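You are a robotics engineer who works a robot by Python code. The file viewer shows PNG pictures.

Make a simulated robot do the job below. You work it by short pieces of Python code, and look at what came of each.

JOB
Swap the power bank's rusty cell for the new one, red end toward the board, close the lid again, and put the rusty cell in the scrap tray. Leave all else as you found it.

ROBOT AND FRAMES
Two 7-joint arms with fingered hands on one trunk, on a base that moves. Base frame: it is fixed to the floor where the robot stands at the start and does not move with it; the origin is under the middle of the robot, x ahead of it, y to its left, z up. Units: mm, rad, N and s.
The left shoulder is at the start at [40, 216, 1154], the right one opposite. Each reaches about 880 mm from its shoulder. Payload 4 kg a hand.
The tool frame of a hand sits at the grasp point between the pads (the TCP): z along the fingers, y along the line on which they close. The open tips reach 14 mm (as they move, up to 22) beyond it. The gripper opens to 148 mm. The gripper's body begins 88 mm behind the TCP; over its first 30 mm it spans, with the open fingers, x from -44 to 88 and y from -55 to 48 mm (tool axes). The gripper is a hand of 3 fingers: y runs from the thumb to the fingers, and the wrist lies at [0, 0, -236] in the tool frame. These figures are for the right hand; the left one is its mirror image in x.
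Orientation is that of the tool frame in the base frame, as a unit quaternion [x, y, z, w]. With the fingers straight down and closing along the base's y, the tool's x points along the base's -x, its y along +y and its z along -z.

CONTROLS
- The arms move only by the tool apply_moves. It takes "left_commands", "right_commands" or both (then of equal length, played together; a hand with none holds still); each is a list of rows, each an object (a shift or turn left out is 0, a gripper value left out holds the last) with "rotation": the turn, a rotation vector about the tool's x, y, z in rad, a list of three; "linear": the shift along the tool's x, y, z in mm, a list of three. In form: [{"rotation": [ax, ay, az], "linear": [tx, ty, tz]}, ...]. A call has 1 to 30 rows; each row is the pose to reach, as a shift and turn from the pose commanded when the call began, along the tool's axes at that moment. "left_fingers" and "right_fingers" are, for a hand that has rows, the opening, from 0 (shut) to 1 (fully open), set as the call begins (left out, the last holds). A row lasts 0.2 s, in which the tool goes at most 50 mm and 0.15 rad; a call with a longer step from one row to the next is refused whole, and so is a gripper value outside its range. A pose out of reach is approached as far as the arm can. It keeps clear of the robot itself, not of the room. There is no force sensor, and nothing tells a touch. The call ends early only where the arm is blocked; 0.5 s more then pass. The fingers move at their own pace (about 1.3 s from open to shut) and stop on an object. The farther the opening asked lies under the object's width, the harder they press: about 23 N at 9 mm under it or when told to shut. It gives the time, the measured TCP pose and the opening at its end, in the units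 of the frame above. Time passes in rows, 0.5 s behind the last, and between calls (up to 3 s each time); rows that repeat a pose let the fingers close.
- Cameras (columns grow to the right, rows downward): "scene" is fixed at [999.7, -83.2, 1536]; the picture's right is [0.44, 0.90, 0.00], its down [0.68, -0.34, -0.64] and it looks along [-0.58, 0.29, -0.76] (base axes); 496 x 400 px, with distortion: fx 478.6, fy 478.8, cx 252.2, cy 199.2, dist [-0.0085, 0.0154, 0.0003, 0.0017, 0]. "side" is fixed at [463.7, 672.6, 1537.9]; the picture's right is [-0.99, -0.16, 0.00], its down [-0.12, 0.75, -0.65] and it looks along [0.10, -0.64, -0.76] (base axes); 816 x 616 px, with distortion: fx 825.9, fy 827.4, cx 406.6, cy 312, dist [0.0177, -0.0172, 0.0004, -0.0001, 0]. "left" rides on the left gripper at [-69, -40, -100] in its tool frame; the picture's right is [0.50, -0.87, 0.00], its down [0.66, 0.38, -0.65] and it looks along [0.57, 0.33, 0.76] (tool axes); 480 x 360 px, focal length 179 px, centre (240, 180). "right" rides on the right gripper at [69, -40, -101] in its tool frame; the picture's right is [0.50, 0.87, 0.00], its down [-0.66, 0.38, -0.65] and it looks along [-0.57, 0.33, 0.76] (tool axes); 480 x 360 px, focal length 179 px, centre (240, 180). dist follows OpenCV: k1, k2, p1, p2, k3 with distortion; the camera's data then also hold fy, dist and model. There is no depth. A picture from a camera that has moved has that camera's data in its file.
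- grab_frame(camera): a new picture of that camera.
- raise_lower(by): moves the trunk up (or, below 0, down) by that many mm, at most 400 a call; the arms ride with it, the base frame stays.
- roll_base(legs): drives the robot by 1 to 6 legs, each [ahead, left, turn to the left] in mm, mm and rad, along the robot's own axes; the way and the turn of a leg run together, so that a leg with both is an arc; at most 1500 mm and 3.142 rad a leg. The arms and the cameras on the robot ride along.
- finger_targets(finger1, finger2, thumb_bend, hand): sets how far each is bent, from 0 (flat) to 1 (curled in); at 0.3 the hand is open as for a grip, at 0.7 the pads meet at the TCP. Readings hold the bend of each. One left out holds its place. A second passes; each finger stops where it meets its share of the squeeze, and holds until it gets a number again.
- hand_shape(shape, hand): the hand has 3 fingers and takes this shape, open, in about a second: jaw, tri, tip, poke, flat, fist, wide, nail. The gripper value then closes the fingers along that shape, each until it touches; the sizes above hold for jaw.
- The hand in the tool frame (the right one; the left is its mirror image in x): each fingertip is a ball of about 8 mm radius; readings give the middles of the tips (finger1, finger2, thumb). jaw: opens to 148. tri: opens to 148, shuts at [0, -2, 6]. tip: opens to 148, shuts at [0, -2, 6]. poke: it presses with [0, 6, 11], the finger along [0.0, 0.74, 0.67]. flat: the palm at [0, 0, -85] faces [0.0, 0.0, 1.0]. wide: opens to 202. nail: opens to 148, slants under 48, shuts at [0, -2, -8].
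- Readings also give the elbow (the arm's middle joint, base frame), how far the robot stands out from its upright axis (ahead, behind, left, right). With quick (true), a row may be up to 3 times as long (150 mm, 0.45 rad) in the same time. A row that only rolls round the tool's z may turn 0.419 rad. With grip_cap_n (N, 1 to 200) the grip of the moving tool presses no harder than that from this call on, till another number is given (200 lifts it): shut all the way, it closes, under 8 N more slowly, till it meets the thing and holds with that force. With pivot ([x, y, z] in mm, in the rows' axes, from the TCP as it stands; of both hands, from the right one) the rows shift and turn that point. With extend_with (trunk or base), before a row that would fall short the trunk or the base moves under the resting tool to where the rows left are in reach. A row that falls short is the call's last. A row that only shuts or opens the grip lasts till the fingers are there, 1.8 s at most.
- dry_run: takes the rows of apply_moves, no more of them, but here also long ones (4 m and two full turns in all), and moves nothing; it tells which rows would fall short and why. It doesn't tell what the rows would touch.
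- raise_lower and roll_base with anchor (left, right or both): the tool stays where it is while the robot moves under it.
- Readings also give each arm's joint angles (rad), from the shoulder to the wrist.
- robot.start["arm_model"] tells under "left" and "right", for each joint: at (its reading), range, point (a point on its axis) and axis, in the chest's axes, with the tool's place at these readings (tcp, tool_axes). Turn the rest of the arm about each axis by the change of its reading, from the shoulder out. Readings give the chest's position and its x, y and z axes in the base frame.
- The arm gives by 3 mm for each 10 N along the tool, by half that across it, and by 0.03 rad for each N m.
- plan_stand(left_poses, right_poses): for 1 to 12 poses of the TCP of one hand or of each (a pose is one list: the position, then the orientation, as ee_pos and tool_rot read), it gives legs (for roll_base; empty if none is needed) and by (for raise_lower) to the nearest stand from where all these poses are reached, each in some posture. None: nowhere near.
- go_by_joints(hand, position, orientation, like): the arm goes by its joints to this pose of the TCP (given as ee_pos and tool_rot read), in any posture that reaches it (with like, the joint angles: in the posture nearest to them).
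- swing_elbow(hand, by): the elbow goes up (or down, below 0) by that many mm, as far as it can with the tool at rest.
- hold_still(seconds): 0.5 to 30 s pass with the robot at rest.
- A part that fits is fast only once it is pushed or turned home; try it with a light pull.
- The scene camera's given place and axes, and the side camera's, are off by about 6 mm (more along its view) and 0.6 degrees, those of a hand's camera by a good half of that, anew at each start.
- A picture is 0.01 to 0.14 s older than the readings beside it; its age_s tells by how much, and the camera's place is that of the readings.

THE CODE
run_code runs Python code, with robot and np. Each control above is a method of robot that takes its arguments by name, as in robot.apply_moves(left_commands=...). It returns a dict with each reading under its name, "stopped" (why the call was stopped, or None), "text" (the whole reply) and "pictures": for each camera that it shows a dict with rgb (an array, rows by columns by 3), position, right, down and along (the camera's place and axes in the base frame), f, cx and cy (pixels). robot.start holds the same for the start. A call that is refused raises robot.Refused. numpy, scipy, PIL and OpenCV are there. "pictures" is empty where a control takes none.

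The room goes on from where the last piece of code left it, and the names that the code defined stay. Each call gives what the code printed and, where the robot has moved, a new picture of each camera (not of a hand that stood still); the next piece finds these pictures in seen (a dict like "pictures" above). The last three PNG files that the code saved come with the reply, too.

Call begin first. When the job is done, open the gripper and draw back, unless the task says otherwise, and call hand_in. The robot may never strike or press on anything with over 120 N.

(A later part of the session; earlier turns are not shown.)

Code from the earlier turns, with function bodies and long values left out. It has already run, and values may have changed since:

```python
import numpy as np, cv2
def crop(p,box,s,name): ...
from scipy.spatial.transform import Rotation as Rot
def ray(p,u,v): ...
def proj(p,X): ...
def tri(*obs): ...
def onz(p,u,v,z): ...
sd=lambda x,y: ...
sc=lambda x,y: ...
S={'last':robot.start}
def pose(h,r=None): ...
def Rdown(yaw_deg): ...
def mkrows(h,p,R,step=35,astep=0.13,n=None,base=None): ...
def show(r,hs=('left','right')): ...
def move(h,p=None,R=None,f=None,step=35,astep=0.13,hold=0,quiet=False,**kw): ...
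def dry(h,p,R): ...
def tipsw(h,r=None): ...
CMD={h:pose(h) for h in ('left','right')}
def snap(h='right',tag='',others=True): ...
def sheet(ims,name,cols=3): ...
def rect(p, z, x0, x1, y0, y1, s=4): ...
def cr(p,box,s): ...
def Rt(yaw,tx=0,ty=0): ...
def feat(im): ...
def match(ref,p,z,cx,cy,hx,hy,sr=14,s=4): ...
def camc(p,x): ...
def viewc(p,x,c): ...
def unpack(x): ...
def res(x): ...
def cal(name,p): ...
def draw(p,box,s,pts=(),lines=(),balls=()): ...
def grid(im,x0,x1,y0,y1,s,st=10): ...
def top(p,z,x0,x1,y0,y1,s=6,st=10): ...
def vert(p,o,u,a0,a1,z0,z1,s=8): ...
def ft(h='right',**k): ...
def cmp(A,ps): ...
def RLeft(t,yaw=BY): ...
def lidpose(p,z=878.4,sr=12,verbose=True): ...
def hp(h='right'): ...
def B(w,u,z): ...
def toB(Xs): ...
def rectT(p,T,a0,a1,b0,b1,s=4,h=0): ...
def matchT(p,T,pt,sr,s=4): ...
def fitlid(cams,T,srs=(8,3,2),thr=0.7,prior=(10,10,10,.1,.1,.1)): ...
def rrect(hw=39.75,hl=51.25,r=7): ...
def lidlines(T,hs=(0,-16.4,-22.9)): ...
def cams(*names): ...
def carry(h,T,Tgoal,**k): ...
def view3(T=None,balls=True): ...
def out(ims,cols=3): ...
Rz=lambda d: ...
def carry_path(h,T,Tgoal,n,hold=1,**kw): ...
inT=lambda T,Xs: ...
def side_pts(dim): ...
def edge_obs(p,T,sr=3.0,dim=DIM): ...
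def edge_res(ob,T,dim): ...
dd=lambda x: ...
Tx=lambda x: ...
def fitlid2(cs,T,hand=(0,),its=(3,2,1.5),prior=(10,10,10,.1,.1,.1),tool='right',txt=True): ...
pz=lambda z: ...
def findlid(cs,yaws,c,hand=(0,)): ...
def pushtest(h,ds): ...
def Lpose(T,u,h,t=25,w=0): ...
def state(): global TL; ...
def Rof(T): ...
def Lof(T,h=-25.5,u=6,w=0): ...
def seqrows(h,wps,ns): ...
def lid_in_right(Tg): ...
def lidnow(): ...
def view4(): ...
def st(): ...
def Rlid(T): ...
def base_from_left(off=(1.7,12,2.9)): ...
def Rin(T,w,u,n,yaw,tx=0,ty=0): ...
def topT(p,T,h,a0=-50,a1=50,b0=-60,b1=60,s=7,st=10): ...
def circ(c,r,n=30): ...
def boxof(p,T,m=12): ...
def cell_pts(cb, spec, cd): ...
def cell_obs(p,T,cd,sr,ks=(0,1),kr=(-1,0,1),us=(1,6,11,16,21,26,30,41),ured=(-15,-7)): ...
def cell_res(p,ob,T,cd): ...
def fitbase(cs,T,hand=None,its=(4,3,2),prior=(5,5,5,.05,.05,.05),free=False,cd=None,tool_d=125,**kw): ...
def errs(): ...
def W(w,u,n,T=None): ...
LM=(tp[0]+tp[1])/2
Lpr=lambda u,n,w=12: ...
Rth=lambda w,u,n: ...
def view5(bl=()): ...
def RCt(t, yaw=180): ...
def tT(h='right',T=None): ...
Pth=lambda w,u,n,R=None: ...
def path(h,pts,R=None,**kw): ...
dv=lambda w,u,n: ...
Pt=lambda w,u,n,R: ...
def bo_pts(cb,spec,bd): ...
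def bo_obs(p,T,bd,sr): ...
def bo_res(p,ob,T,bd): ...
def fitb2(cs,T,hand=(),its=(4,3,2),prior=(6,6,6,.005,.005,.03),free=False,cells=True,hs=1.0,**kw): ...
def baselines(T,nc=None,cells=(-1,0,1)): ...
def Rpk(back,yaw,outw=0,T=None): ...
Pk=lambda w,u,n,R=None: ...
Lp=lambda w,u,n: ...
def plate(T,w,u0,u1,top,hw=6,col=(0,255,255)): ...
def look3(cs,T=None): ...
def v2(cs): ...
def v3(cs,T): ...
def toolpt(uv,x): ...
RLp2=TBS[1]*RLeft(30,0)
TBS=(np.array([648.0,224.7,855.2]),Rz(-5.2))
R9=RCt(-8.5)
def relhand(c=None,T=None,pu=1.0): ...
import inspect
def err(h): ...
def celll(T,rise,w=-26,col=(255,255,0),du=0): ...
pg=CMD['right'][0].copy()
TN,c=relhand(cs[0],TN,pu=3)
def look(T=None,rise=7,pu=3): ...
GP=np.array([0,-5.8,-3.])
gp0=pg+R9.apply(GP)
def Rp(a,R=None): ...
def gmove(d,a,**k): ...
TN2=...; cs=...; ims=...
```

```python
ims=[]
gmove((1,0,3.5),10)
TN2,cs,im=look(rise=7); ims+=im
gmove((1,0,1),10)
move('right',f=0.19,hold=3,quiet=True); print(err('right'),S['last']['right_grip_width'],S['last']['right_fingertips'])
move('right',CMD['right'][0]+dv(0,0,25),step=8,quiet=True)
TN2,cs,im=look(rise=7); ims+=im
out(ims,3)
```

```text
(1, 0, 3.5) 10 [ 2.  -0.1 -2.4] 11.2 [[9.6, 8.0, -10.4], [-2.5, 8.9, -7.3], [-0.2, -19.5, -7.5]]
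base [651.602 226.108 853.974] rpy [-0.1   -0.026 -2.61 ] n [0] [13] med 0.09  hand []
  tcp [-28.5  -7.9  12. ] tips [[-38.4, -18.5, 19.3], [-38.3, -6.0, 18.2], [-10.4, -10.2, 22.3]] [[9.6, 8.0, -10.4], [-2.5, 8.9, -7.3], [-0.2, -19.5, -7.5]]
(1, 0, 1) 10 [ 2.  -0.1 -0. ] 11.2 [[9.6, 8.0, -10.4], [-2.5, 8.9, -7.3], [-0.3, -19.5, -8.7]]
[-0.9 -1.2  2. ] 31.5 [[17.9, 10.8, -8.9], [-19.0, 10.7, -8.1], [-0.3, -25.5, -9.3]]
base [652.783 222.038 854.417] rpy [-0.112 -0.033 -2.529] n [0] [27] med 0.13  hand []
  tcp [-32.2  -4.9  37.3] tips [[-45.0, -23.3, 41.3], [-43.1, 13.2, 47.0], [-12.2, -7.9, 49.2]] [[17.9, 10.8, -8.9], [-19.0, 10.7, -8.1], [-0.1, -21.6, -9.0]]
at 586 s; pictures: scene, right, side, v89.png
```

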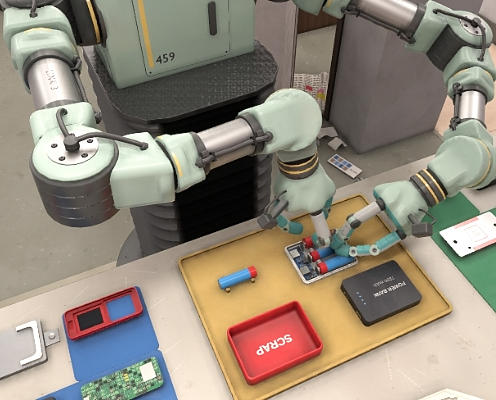

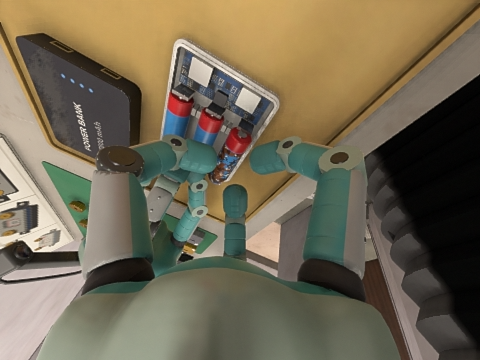

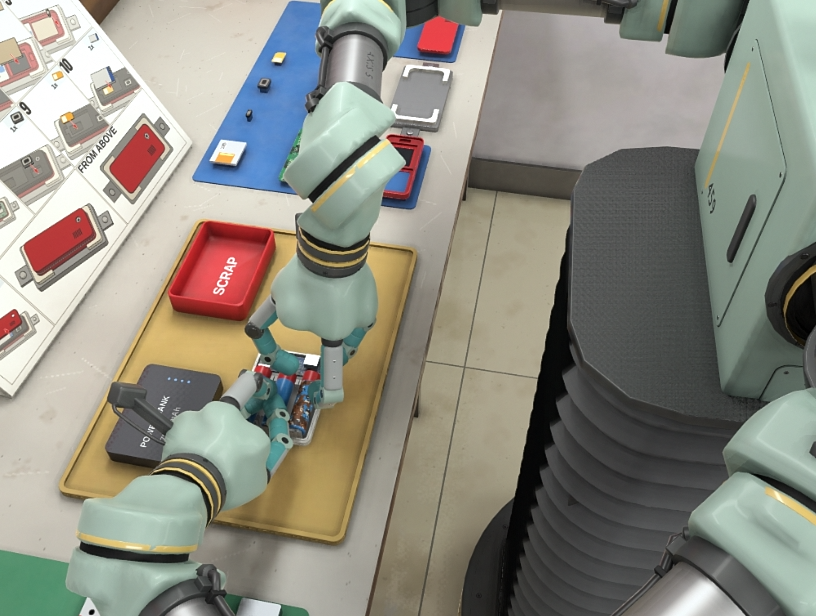

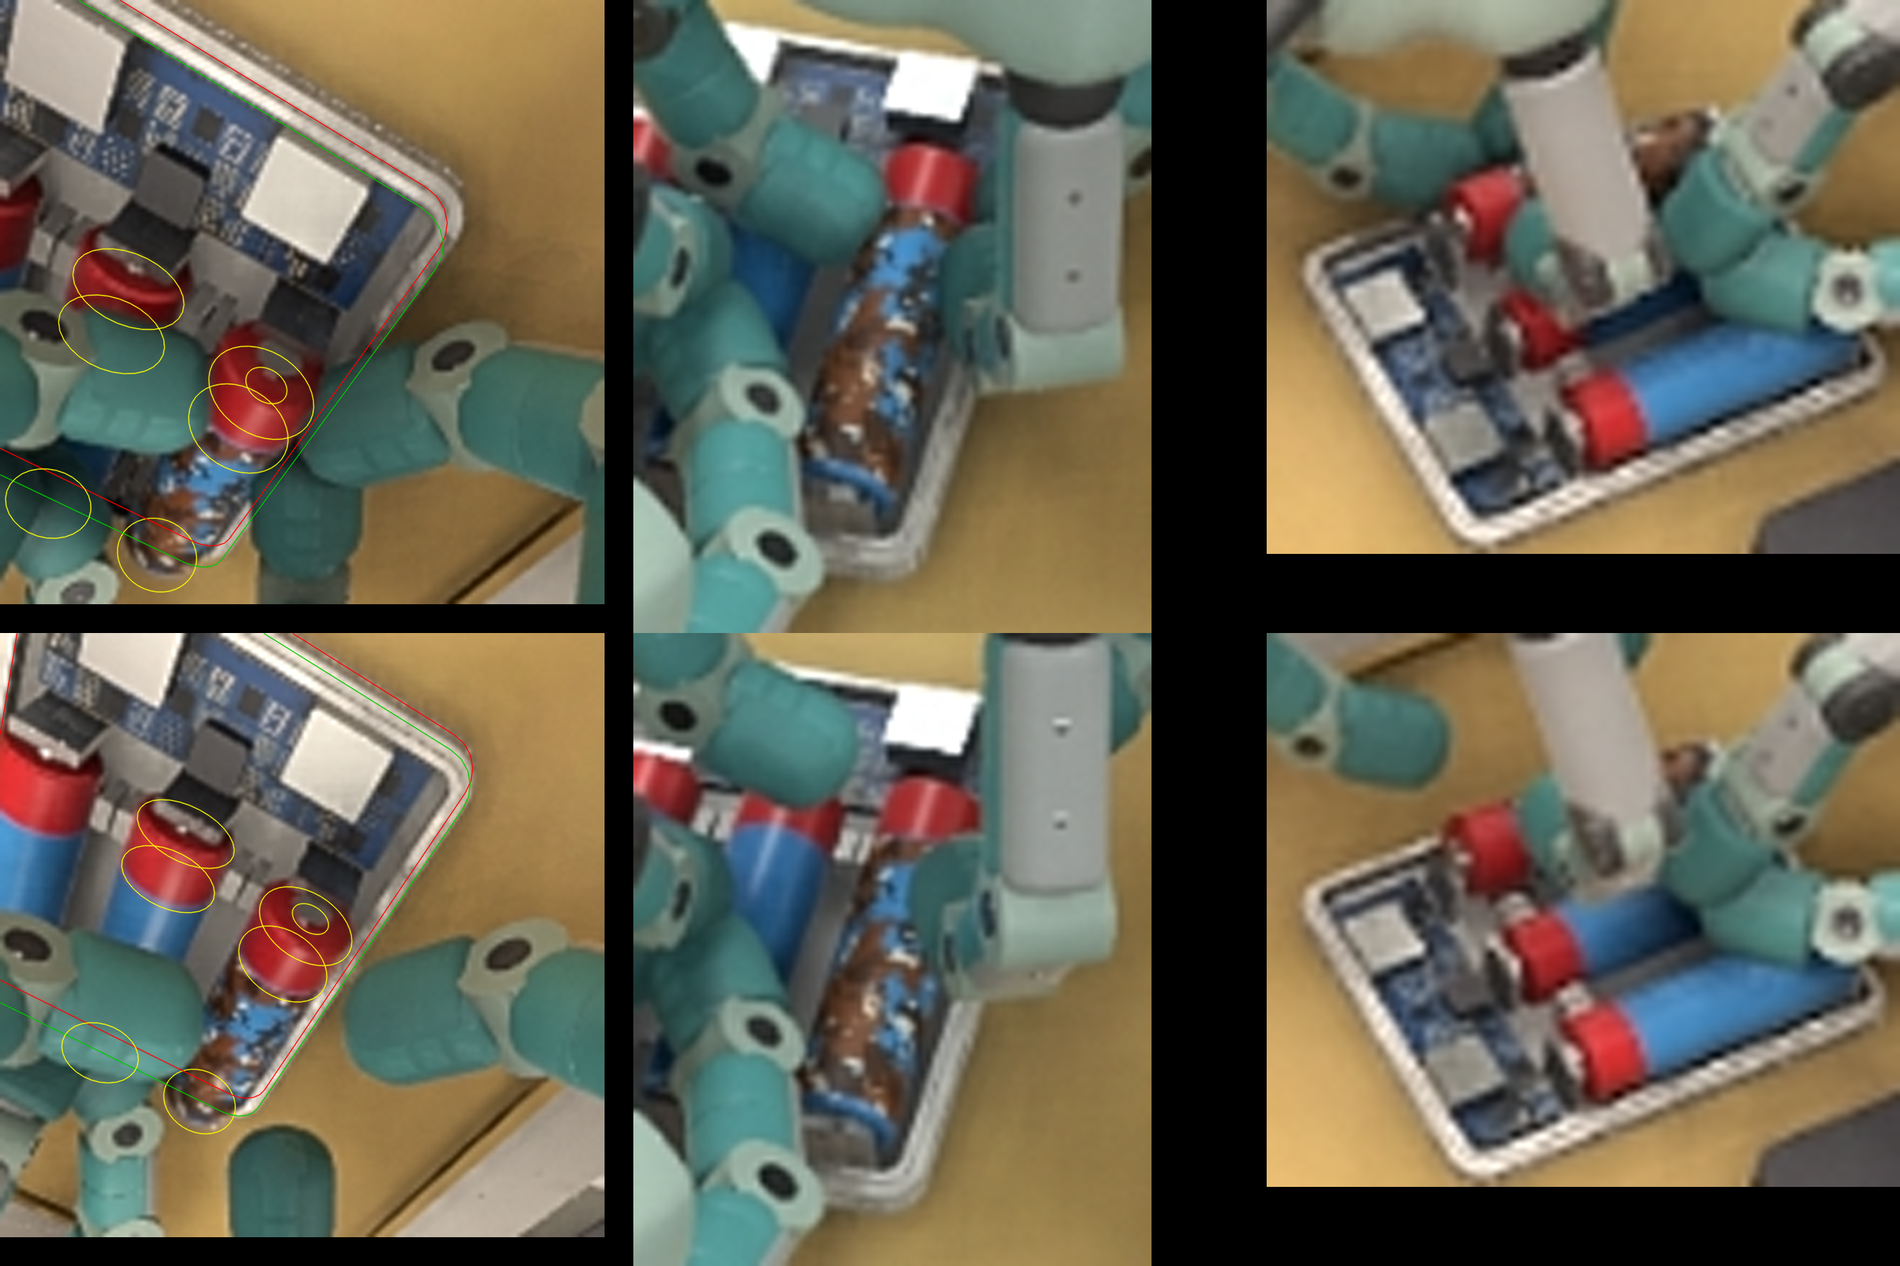

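```python
move('right',CMD['right'][0]+np.array([0,-60,60.]),R9,quiet=True)
path('left',[Lp(10,26,17),Lp(10,27,21),Lp(10,27,25),Lp(10,28,30),Lp(10,30,40),Lp(10,40,65)])
print(np.round(RLp2.as_matrix(),3),LM)
cs=cams('right','side','scene','left')
T1,c1=fitb2(cs,(TN2[0]+[-1.5,0.5,1],TN2[1]),hand=(0,3),cells=False)
out([draw(c1[0],(140,100,340,300),4,lines=baselines(T1)),cr(cs[1],(240,335,350,455),7),cr(cs[2],(275,215,365,295),10),cr(cs[3],(170,80,350,260),5)],2)
```

```text
left p [662.3 268.7 925.2] err [ 0.065  1.722 -0.715] rerr [ 0.005  0.001 -0.001] w 0.0 bend [0.71, 0.71, 0.7]
[[-0.995  0.052 -0.09 ]
 [ 0.104  0.497 -0.861]
 [-0.    -0.866 -0.5  ]] [0.3  3.25 5.8 ]
base [651.404 222.199 856.664] rpy [-0.1   -0.473 -2.127] n [0, 0, 0, 0] [24, 19, 43, 7] med 0.37  hand [[-0.6, -0.2, 1.7], [0.0, 0.9, -1.3]]
at 589 s; pictures: scene, right, left, side, v90.png
```

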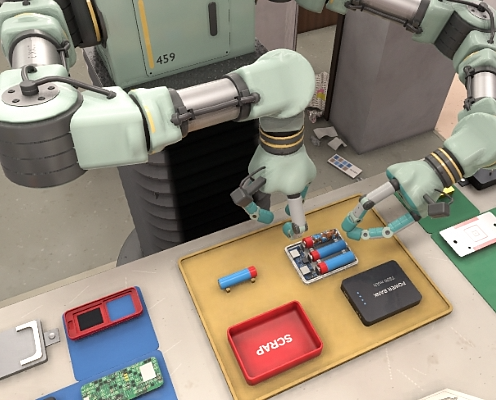

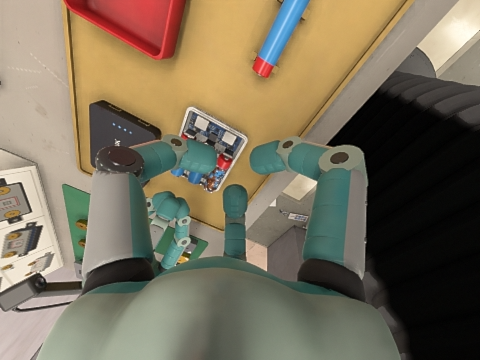

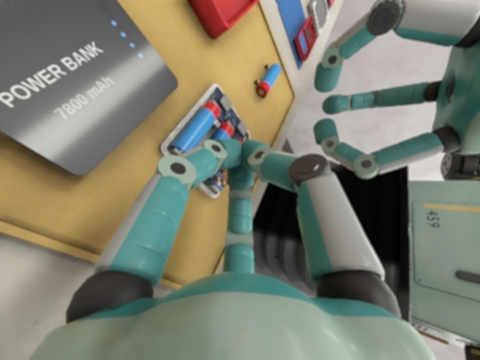

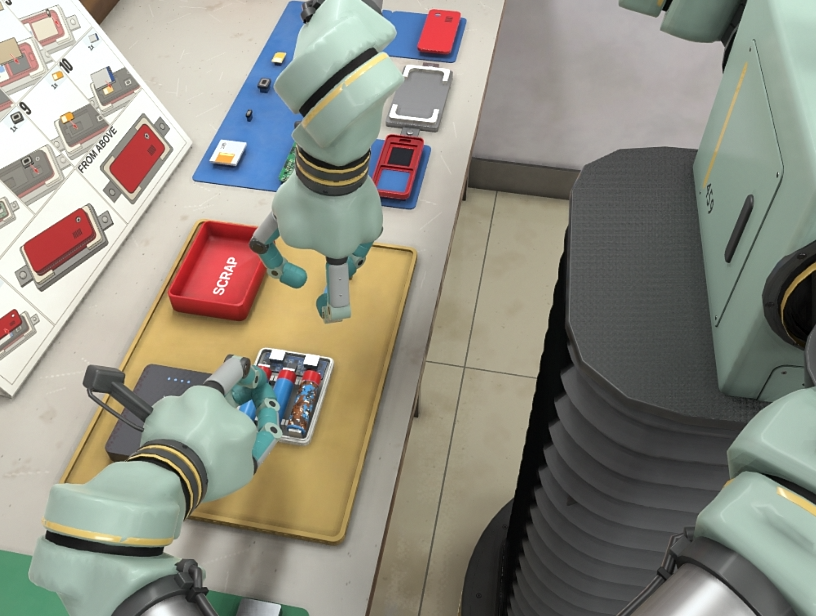

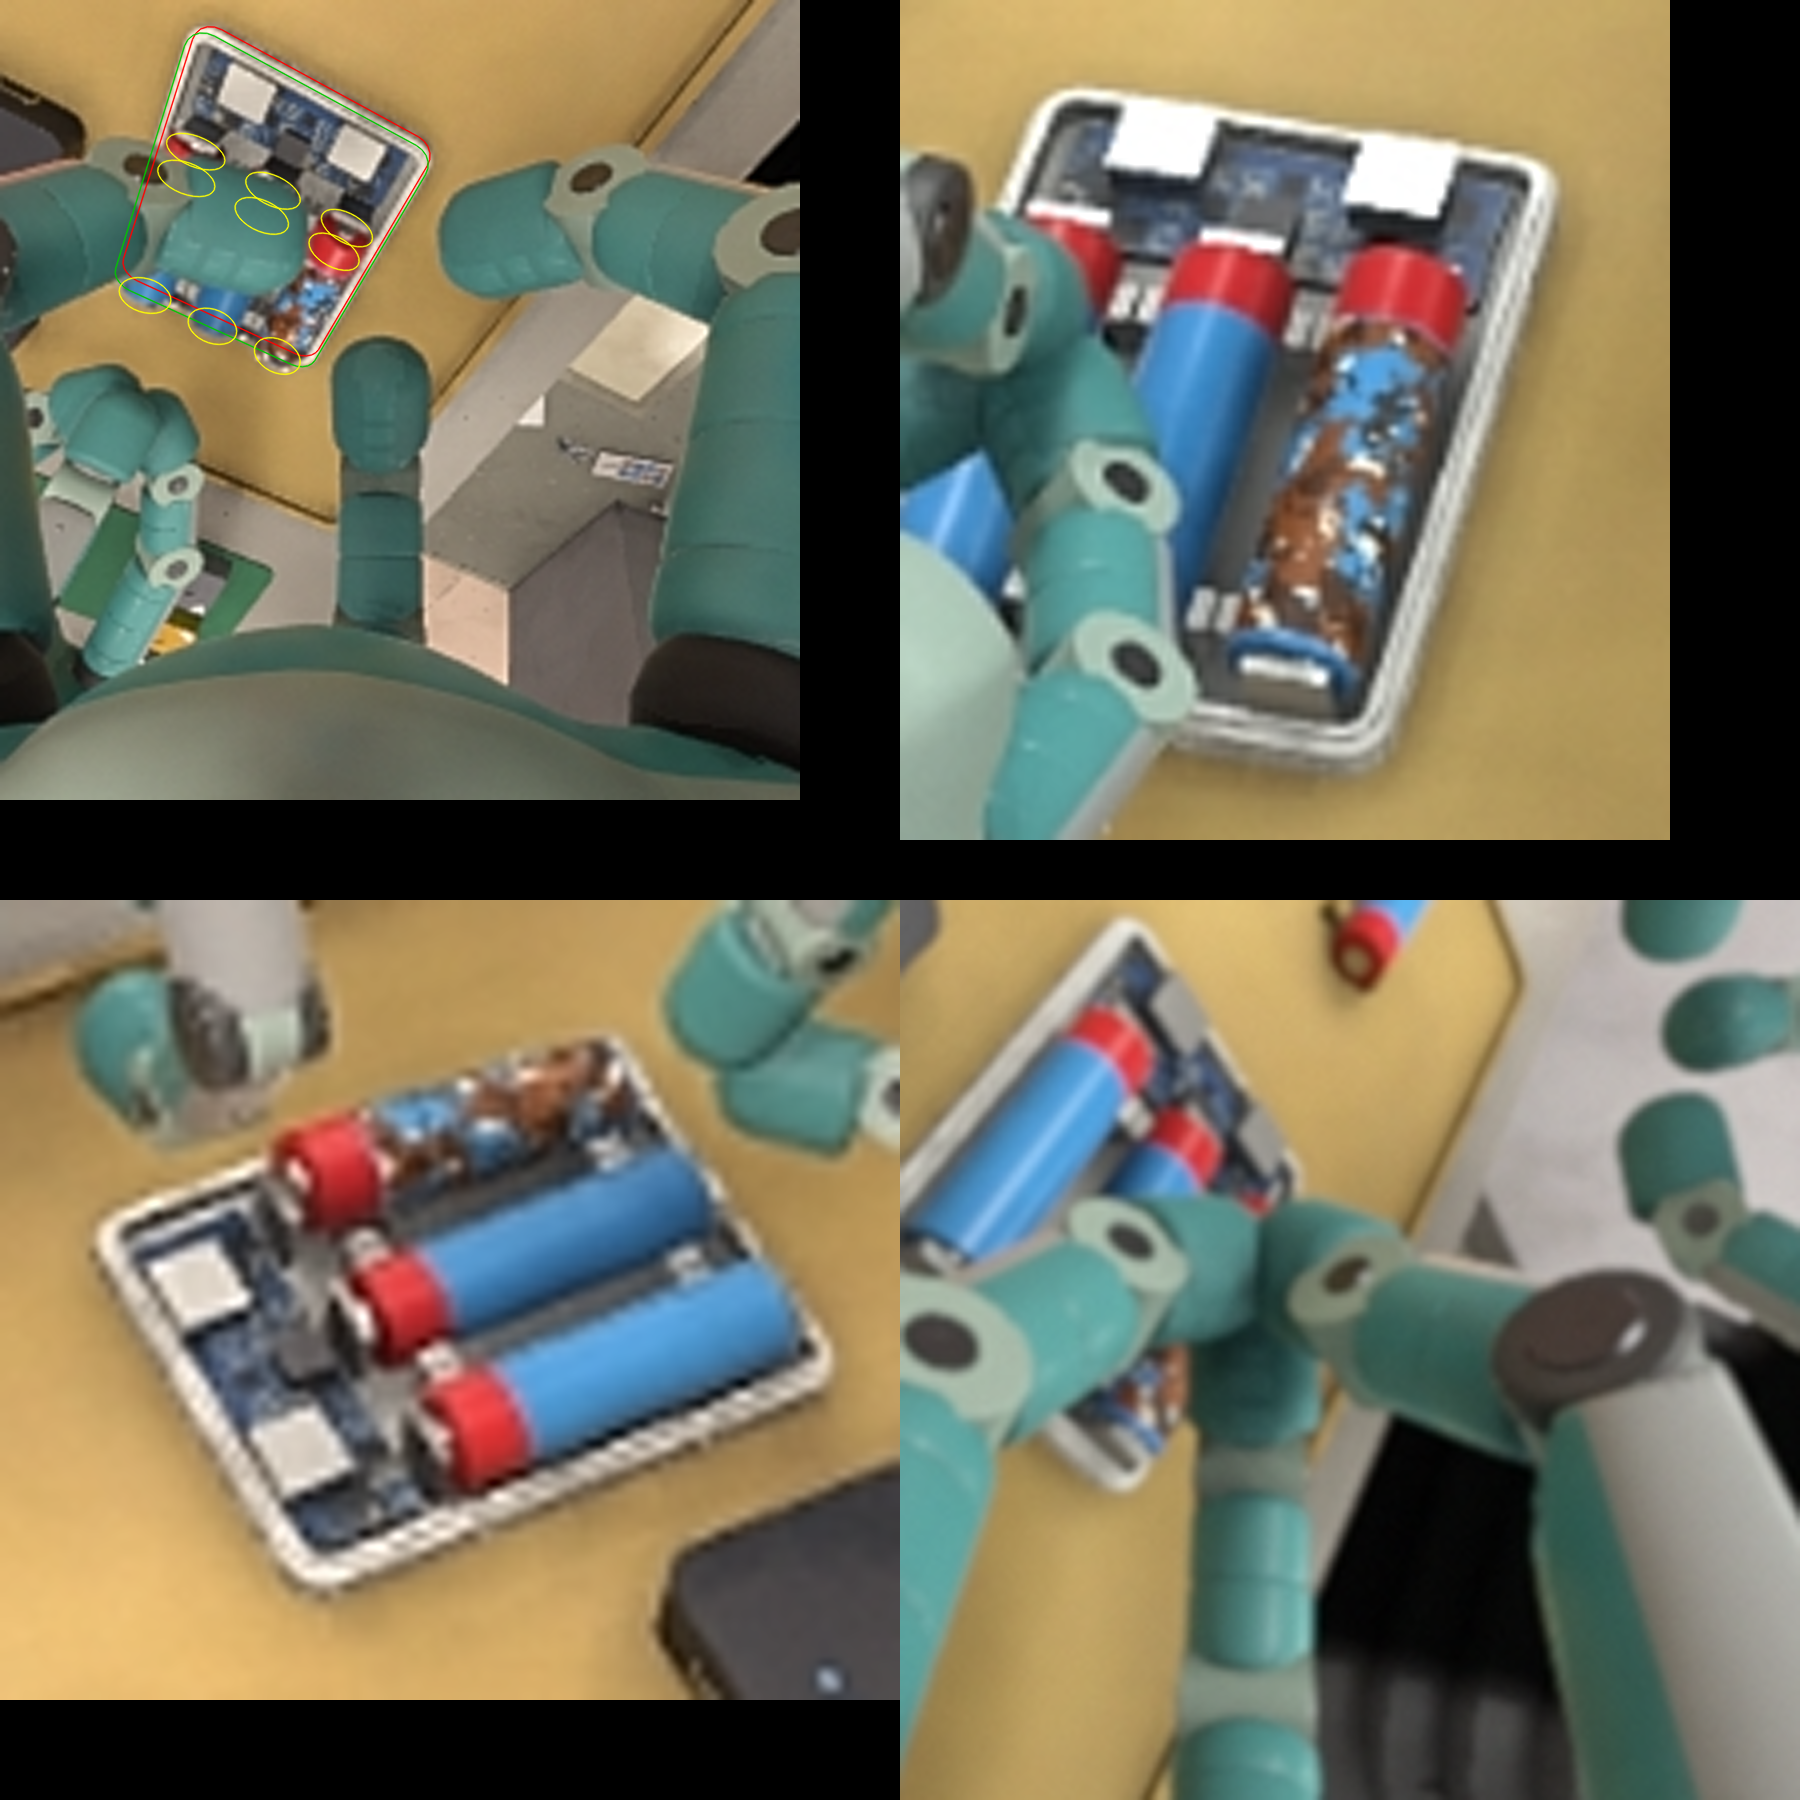

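```python
TBS=(np.array([651.4,222.2,855.2]),Rot.from_euler('z',-2.3,degrees=True))
R9=RCt(-8.5)
RRp=TBS[1]*Rot.from_matrix(np.array([[1,0,0],[0,-.5,-.866],[0,.866,-.5]]).T)
RM=np.array([-0.3,3.25,5.8])
Rpp=lambda w,u,n:W(w,u,n,TBS)-RRp.apply(RM)
dry('right',Rpp(10,-3,60),RRp)
dry('right',Rpp(10,-3,15),RRp)
dry('left',Pt(-12,28,70,R9),R9)
dry('left',Pt(-12,28,17,R9),R9)
print(S['last']['text'])
```

```text
every row is in reach
right fingertips at the last pose, as now bent (base frame): [[679.0, 201.0, 916.0], [642.0, 203.0, 916.0], [662.0, 219.0, 944.0]]
every row is in reach
right fingertips at the last pose, as now bent (base frame): [[679.0, 201.0, 871.0], [642.0, 203.0, 871.0], [662.0, 219.0, 899.0]]
every row is in reach
left fingertips at the last pose, as now bent (base frame): [[622.0, 256.0, 908.0], [621.0, 246.0, 909.0], [630.0, 251.0, 909.0]]
every row is in reach
left fingertips at the last pose, as now bent (base frame): [[621.0, 257.0, 855.0], [621.0, 247.0, 856.0], [630.0, 251.0, 856.0]]
time_s: 589.0
left_ee_pos: [662.3, 268.7, 925.2]
left_tool_rot: [0.045, 0.866, -0.497, -0.027]
left_grip_width: 0.0
left_shape: tri
left_bend: [0.71, 0.71, 0.7]
left_fingertips: [[-4.4, -0.1, 5.9], [4.3, -0.9, 4.4], [-0.1, -8.4, 6.5]]
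left_joint angles: [1.23, 0.901, -1.382, 1.646, -1.131, 1.176, -1.607]
left_elbow: [455.4, 631.3, 1071.2]
right_ee_pos: [620.9, 159.9, 950.8]
right_tool_rot: [-0.673, 0.736, -0.054, 0.048]
right_grip_width: 29.9
right_shape: nail
right_bend: [0.68, 0.67, 0.56]
right_fingertips: [[17.9, 10.8, -8.9], [-19.0, 10.7, -8.1], [-0.1, -21.6, -9.0]]
right_joint angles: [1.754, 0.213, -1.669, 1.883, -2.126, 1.796, 1.197]
right_elbow: [574.6, -116.8, 1213.9]
left joints allow a turn about the tool's z of: [1.396, -5.411]
trunk travel left (down, up): [-321.0, 185.0]
robot x, y, heading: [178.2, 151.8, 0.001]
stands out: [589.0, 276.0, 559.0, 320.0]
chest position: [181.4, 149.3, 1149.0]
chest axes: [[1.0, 0.0004, -0.0045], [-0.0004, 1.0, -0.0014], [0.0045, 0.0014, 1.0]]
at 589 s; pictures: scene, side
```

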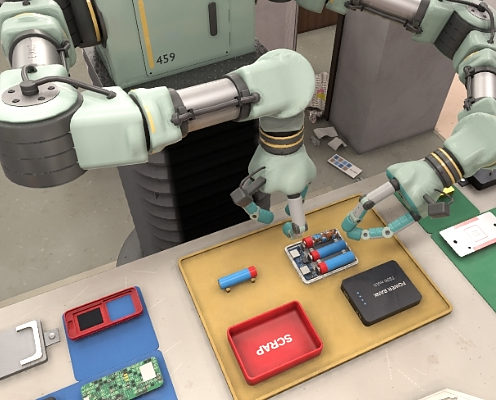

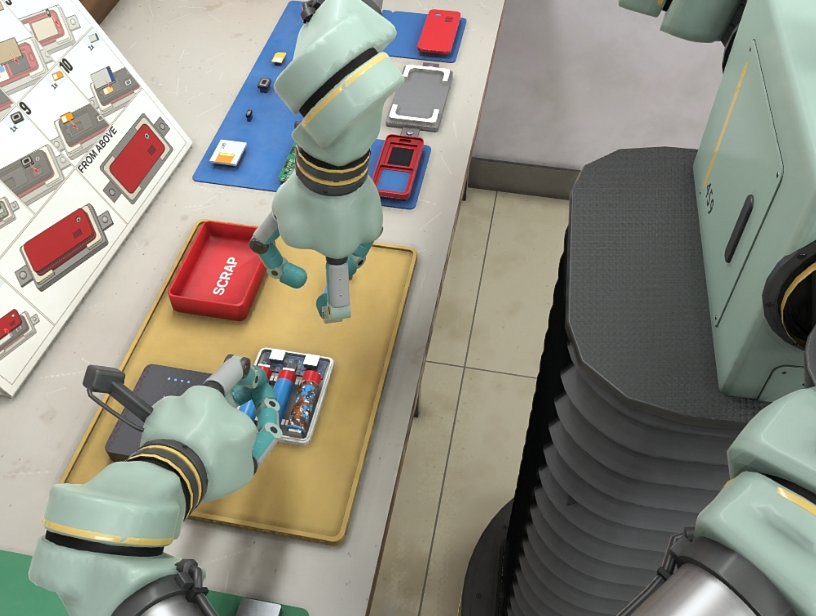

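```python
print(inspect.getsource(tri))
pl,Rl=pose('left')
for a,b in (((272.1,404.6),(184.5,221.2)),((274,430),(183.7,242.5))):
    X=tri([c1[1],c1[0]],[np.array(a)-.5,np.array(b)-.5])
    X=X[0] if isinstance(X,tuple) else X
    print(X,Rl.inv().apply(X-pl), inT(TBS,X)-inT(TBS,pl+Rl.apply(LM)))
```

```text
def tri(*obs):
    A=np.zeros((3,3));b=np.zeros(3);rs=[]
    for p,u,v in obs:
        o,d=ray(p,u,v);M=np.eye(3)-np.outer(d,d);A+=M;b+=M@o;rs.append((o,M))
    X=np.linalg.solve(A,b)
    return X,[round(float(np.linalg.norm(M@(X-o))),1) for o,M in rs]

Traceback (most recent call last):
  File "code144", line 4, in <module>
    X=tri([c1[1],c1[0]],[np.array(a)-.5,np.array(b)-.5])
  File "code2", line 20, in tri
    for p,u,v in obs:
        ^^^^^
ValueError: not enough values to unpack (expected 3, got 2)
at 589 s; pictures: none, as the robot has not moved
```

```python
for a,b in (((272.1,404.6),(184.5,221.2)),((274,430),(183.7,242.5))):
    X,e=tri((c1[1],a[0]-.5,a[1]-.5),(c1[0],b[0]-.5,b[1]-.5))
    print(X,e,Rl.inv().apply(X-pl), inT(TBS,X)-inT(TBS,pl+Rl.apply(LM)))
```

```text
[640.07  279.819 928.775] [0.3, 0.3] [23.28   1.356 -9.316] [-22.1  13.5   9.3]
[629.532 310.605 937.847] [0.0, 0.0] [ 37.005   8.432 -39.36 ] [-33.9  43.9  18.3]
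at 589 s; pictures: none, as the robot has not moved
```

```python
move('left',np.array([650,330,990.]),quiet=True)
move('right',np.array([640,130,980.]),quiet=True)
robot.hand_shape(shape='tri',hand='right')
move('right',f=0.0,hold=5,quiet=True)
move('right',Rpp(13,-25,75),RRp)
robot.hand_shape(shape='nail',hand='left')
move('left',f=0.22,hold=5,quiet=True)
move('left',Pt(-12,60,110,R9),R9)
print(S['last']['text'])
```

```text
right p [664.9 193.  936.6] err [ 1.35  -0.291  0.685] rerr [ 0.     0.006 -0.002] w 0.1 bend [0.71, 0.71, 0.71]
left p [622.4 282.3 956.2] err [ 1.695 -1.181  1.842] rerr [ 0.003  0.001 -0.002] w 32.7 bend [0.66, 0.66, 0.55]
time_s: 610.6
left_ee_pos: [622.4, 282.3, 956.2]
left_tool_rot: [-0.69, 0.72, -0.052, 0.052]
left_grip_width: 32.7
left_shape: nail
left_bend: [0.66, 0.66, 0.55]
left_fingertips: [[-20.6, 11.4, -7.7], [21.0, 11.6, -7.8], [0.1, -24.5, -8.5]]
left_joint angles: [1.808, 0.627, -1.735, 2.114, -2.098, 1.726, 0.909]
left_elbow: [518.7, 552.7, 1218.3]
right_ee_pos: [664.4, 191.6, 936.2]
right_tool_rot: [0.866, -0.019, 0.008, -0.499]
right_grip_width: 0.1
right_shape: tri
right_bend: [0.71, 0.71, 0.71]
right_fingertips: [[5.4, 3.2, 5.3], [-5.2, 2.9, 6.2], [0.0, -6.8, 5.0]]
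right_joint angles: [1.292, 0.623, -1.471, 1.817, -1.454, 0.712, -0.813]
right_elbow: [520.1, -255.6, 1065.0]
left joints allow a turn about the tool's z of: [4.014, -2.618]
trunk travel left (down, up): [-321.0, 185.0]
robot x, y, heading: [178.2, 151.8, 0.001]
stands out: [579.0, 276.0, 474.0, 472.0]
chest position: [181.9, 147.4, 1148.1]
chest axes: [[1.0, 0.0004, -0.0047], [-0.0004, 1.0, 0.0001], [0.0047, -0.0001, 1.0]]
at 611 s; pictures: scene, right, left, side
```

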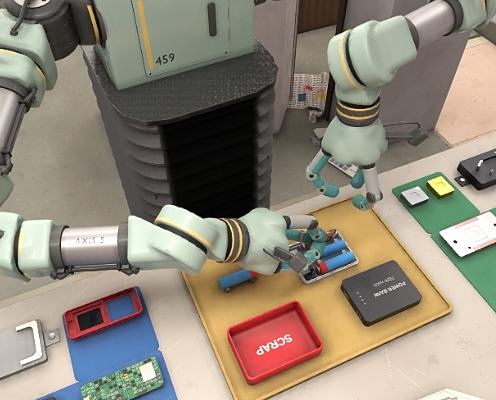

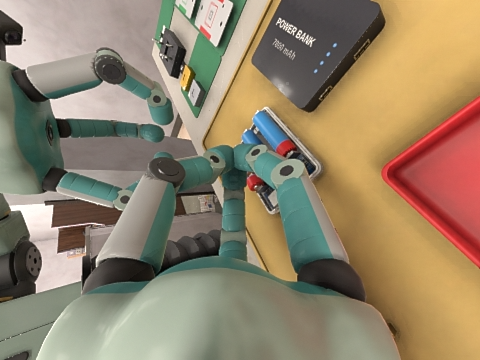

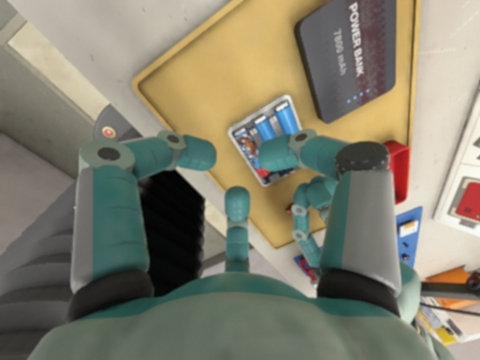

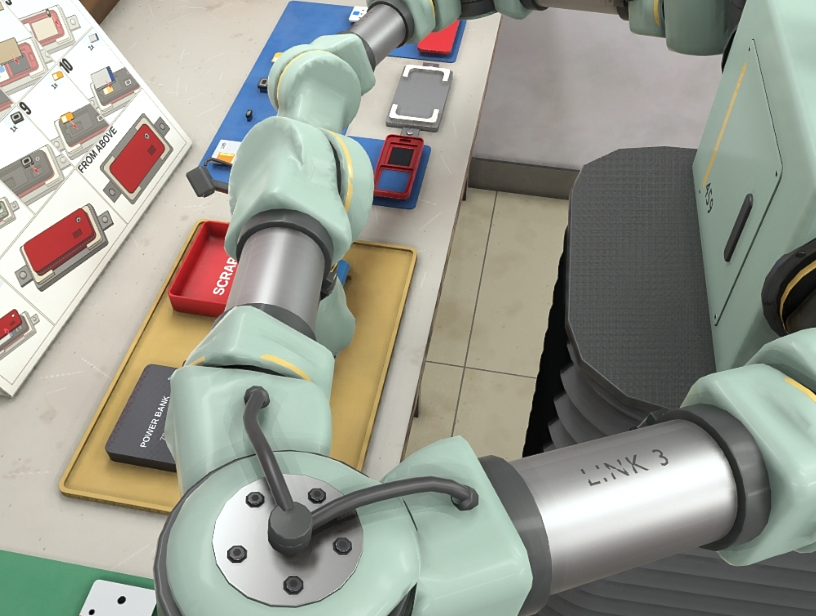

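```python
move('right',Rpp(12,-4,38),RRp)
cs=cams('right','scene','left')
T1,c1=fitb2(cs,TBS,hand=(0,2),cells=False)
print(tT('right',TBS))
out([draw(c1[0],(170,60,370,260),4,lines=baselines(T1)),cr(cs[1],(270,205,370,295),9),draw(c1[2],(210,70,340,230),5,lines=baselines(T1))],3)
```

```text
right p [663.4 213.2 899.7] err [ 0.007 -1.114  0.785] rerr [-0.002  0.005 -0.001] w 0.1 bend [0.71, 0.71, 0.71]
base [649.817 222.475 853.721] rpy [ 0.644 -0.253 -2.649] n [0, 0, 0] [16, 23, 18] med 0.24  hand [[-0.3, 1.4, 0.4], [-3.1, 0.0, 0.5]]
[[17.7, -5.5, 39.0], [7.1, -4.6, 38.9], [12.4, -0.8, 47.9]]
at 612 s; pictures: scene, right, side, v91.png
```

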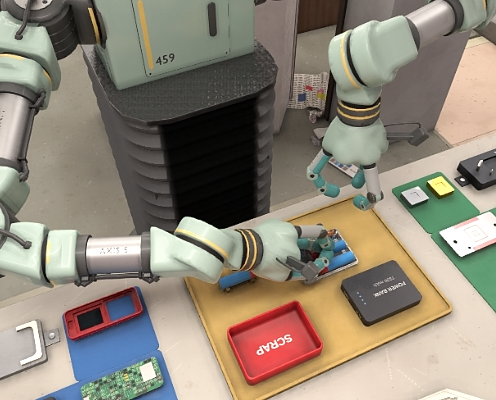

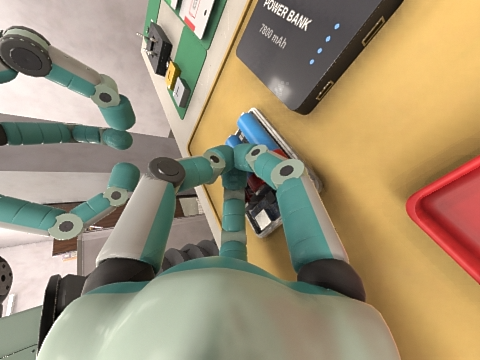

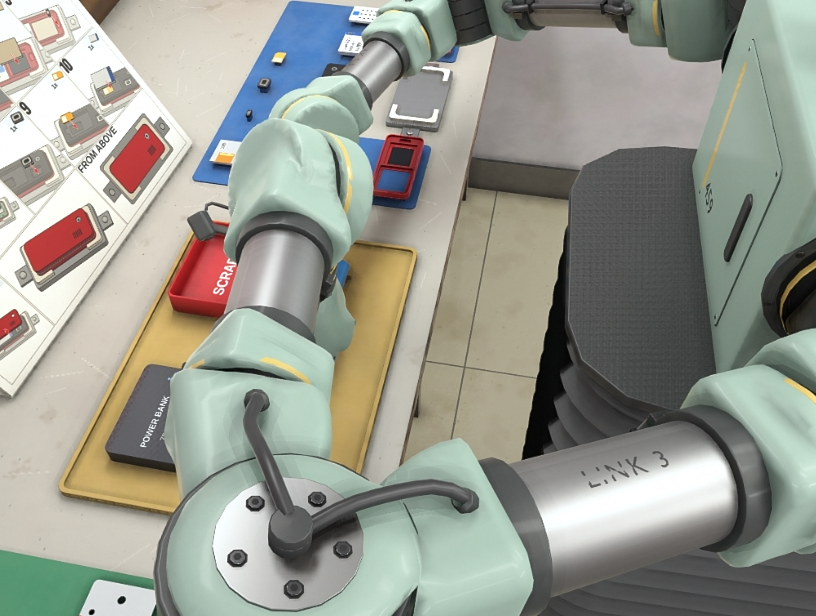

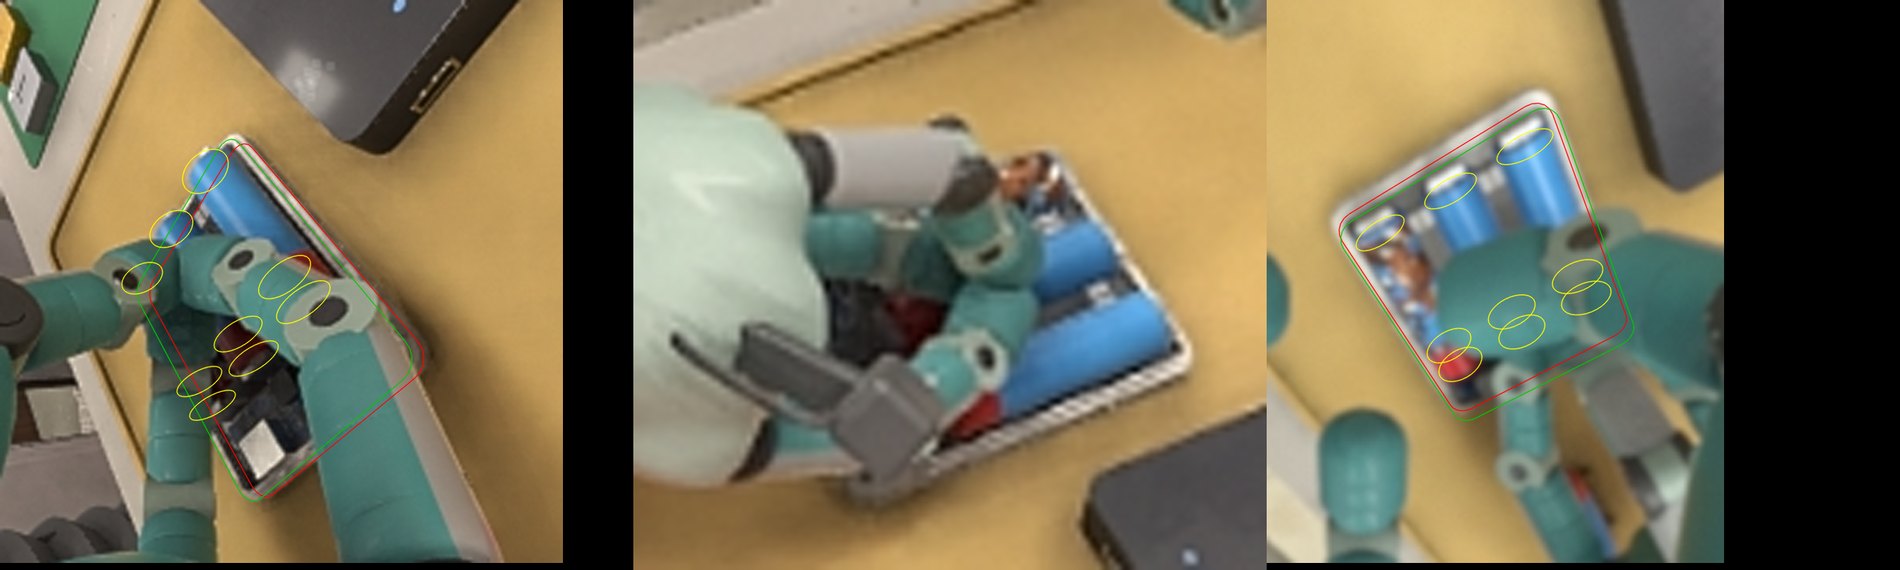

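```python
for n,u in ((30,-4),(25,-3.5),(20,-2),(16,-1)):
    move('right',Rpp(12,u,n),RRp,quiet=True); print(n,err('right'),S['last']['right_fingertips'])
move('left',Pt(-13,40,70,R9),R9,quiet=True)
move('left',Pt(-13,29,45,R9),R9,step=12,hold=1)
def lookL(T=None,pu=3,rise=6,fit=True):
    cs=cams('left','scene','right')
    T=T or TBS
    if fit: T,_=fitb2([cs[0]],T,cells=False,prior=(6,pu,6,.003,.003,.02))
    p,R=pose('left')
    print('  tcp',inT(T,p),'tips',tT('left',T),S['last']['left_fingertips'],S['last']['left_grip_width'])
    return T,cs,[draw(cs[0],(180,80,320,220),6,lines=celll(T,rise)+baselines(T,cells=(0,))),cr(cs[1],(290,205,370,285),10),cr(cs[2],(170,90,290,210),7)]
TL,cs,im=lookL(); out(im,3)
```

```text
30 [ 1.8 -0.3  1.6] [[5.4, 3.2, 5.3], [-5.2, 2.9, 6.2], [0.0, -6.8, 5.0]]
25 [ 1.1 -1.4  2. ] [[5.5, 2.5, 5.6], [-5.2, 1.8, 5.6], [0.0, -6.8, 5.0]]
20 [ 0.  -2.4  6. ] [[5.5, 2.5, 5.6], [-5.2, 1.8, 5.6], [0.7, -7.9, 7.2]]
16 [ 1.5 -2.9  8.5] [[4.3, 0.2, 6.5], [-4.6, 0.0, 6.3], [-0.5, -8.4, 5.8]]
left p [618.5 252.7 889. ] err [ 0.038  0.154 -0.358] rerr [ 0.005  0.002 -0.002] w 32.7 bend [0.66, 0.66, 0.55]
base [652.611 222.149 851.559] rpy [-0.009  0.    -2.628] n [0] [20] med 0.09  hand []
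  tcp [-35.5  28.9  37.4] tips [[-47.9, 49.5, 43.5], [-48.0, 7.9, 43.4], [-12.5, 28.9, 49.4]] [[-20.6, 11.4, -7.7], [21.0, 11.6, -7.8], [0.1, -24.5, -8.5]] 32.7
at 617 s; pictures: scene, right, left, side, v92.png
```

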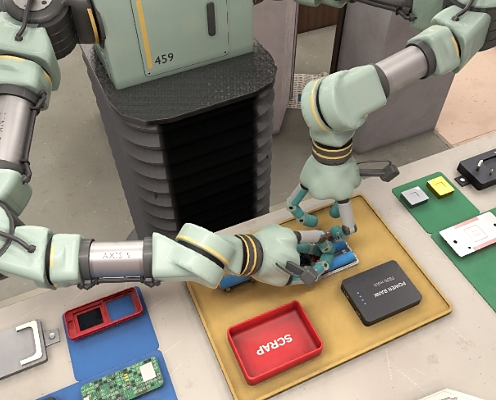

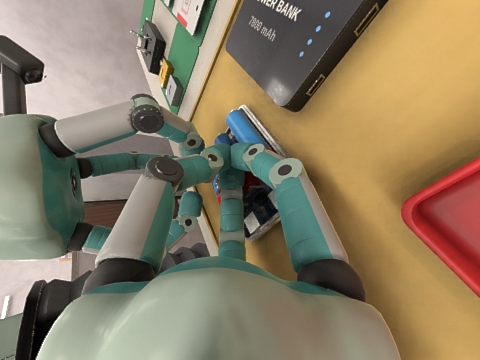

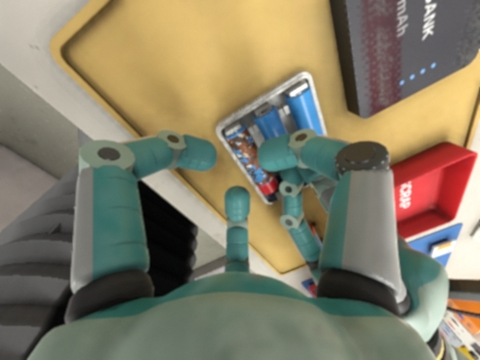

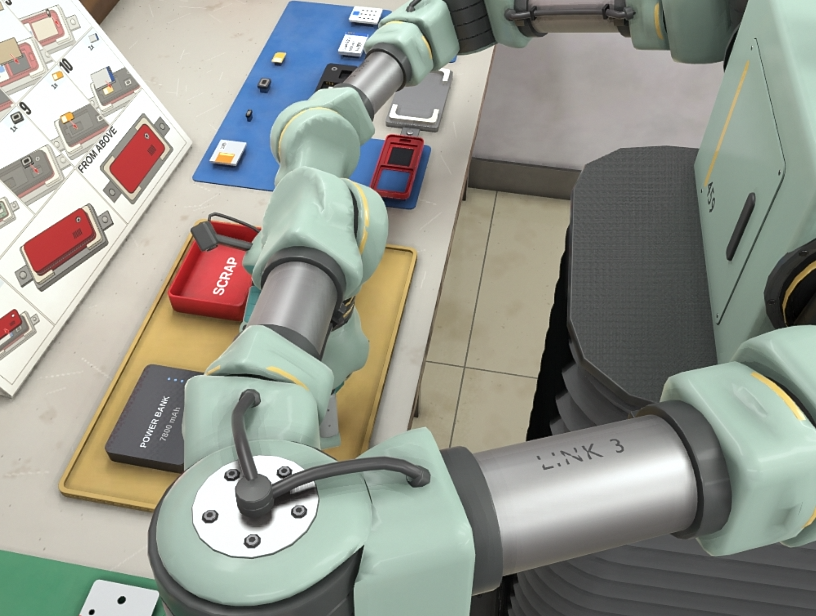

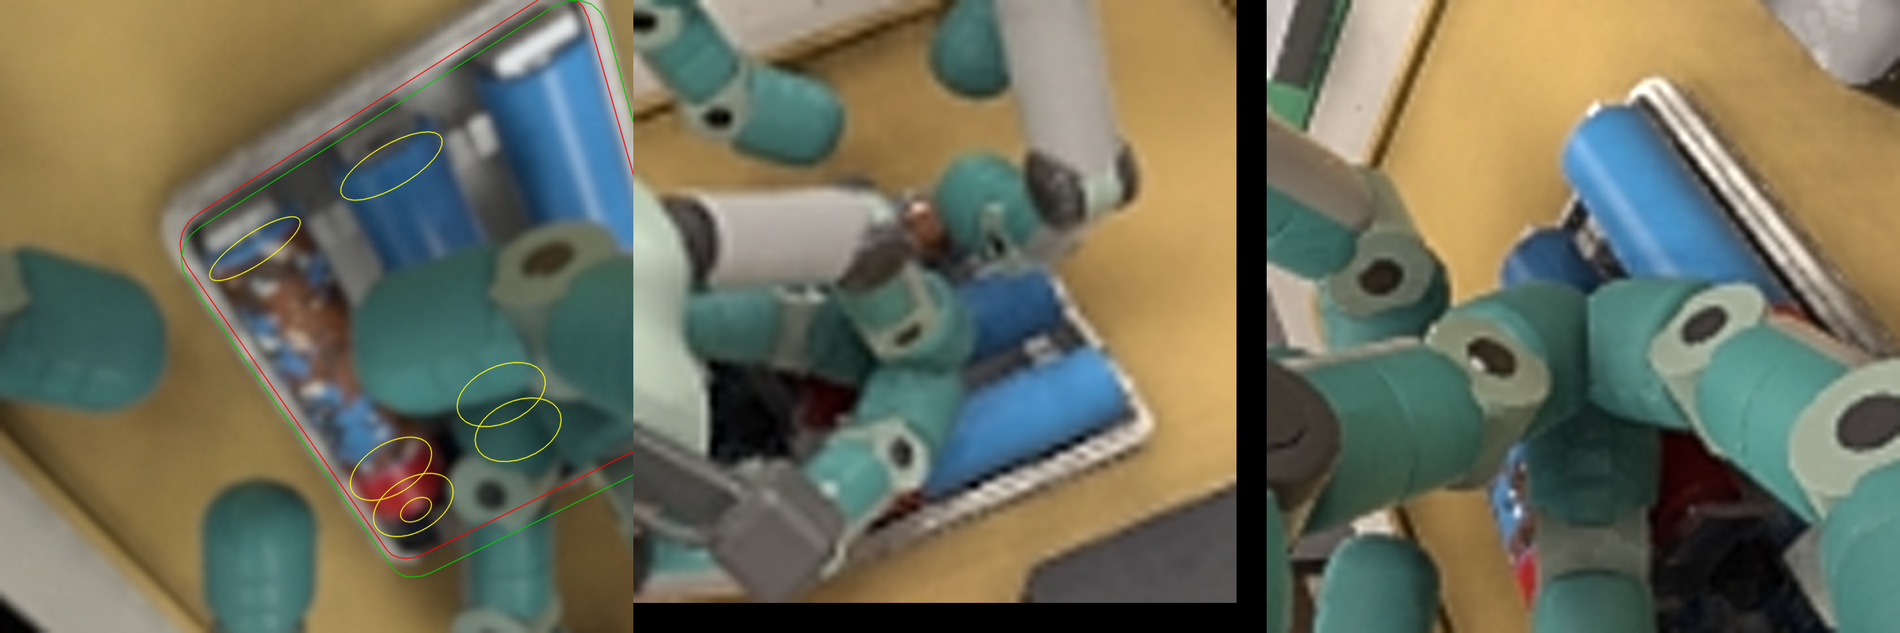

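```python
for n in (30,23,18.5):
    move('left',Pt(-13.5,29,n,R9),step=8,hold=1,quiet=True); print(n,err('left'),S['last']['left_fingertips'])
pgl=CMD['left'][0].copy()
move('left',pgl,f=0.0,hold=5,quiet=True)
print(err('left'),S['last']['left_grip_width'],S['last']['left_fingertips'],err('right'))
TL,cs,im=lookL(); out(im,3)
```

```text
30 [ 1.9 -1.6 -1.8] [[-20.6, 11.4, -7.7], [21.0, 11.6, -7.8], [0.1, -24.5, -8.5]]
23 [ 1.6 -0.7 -1.3] [[-20.6, 11.4, -7.7], [21.0, 11.6, -7.8], [0.1, -24.5, -8.5]]
18.5 [ 0.9 -0.6  3.5] [[-20.6, 11.4, -7.7], [21.0, 11.6, -7.8], [0.0, -23.8, -8.8]]
[ 0.5 -0.5  3.9] 10.5 [[-5.7, 5.9, -8.7], [6.9, 5.8, -8.9], [0.3, -24.2, -8.0]] [ 1.5 -2.8  8.2]
base [653.544 222.107 850.778] rpy [ 0.003  0.    -2.744] n [0] [12] med 0.05  hand []
  tcp [-36.5  28.2  16. ] tips [[-43.8, 33.8, 23.7], [-43.6, 21.2, 23.9], [-13.9, 28.1, 27.7]] [[-5.7, 5.9, -8.7], [6.9, 5.8, -8.9], [0.3, -24.2, -8.0]] 10.5
at 621 s; pictures: scene, left, side, v93.png
```

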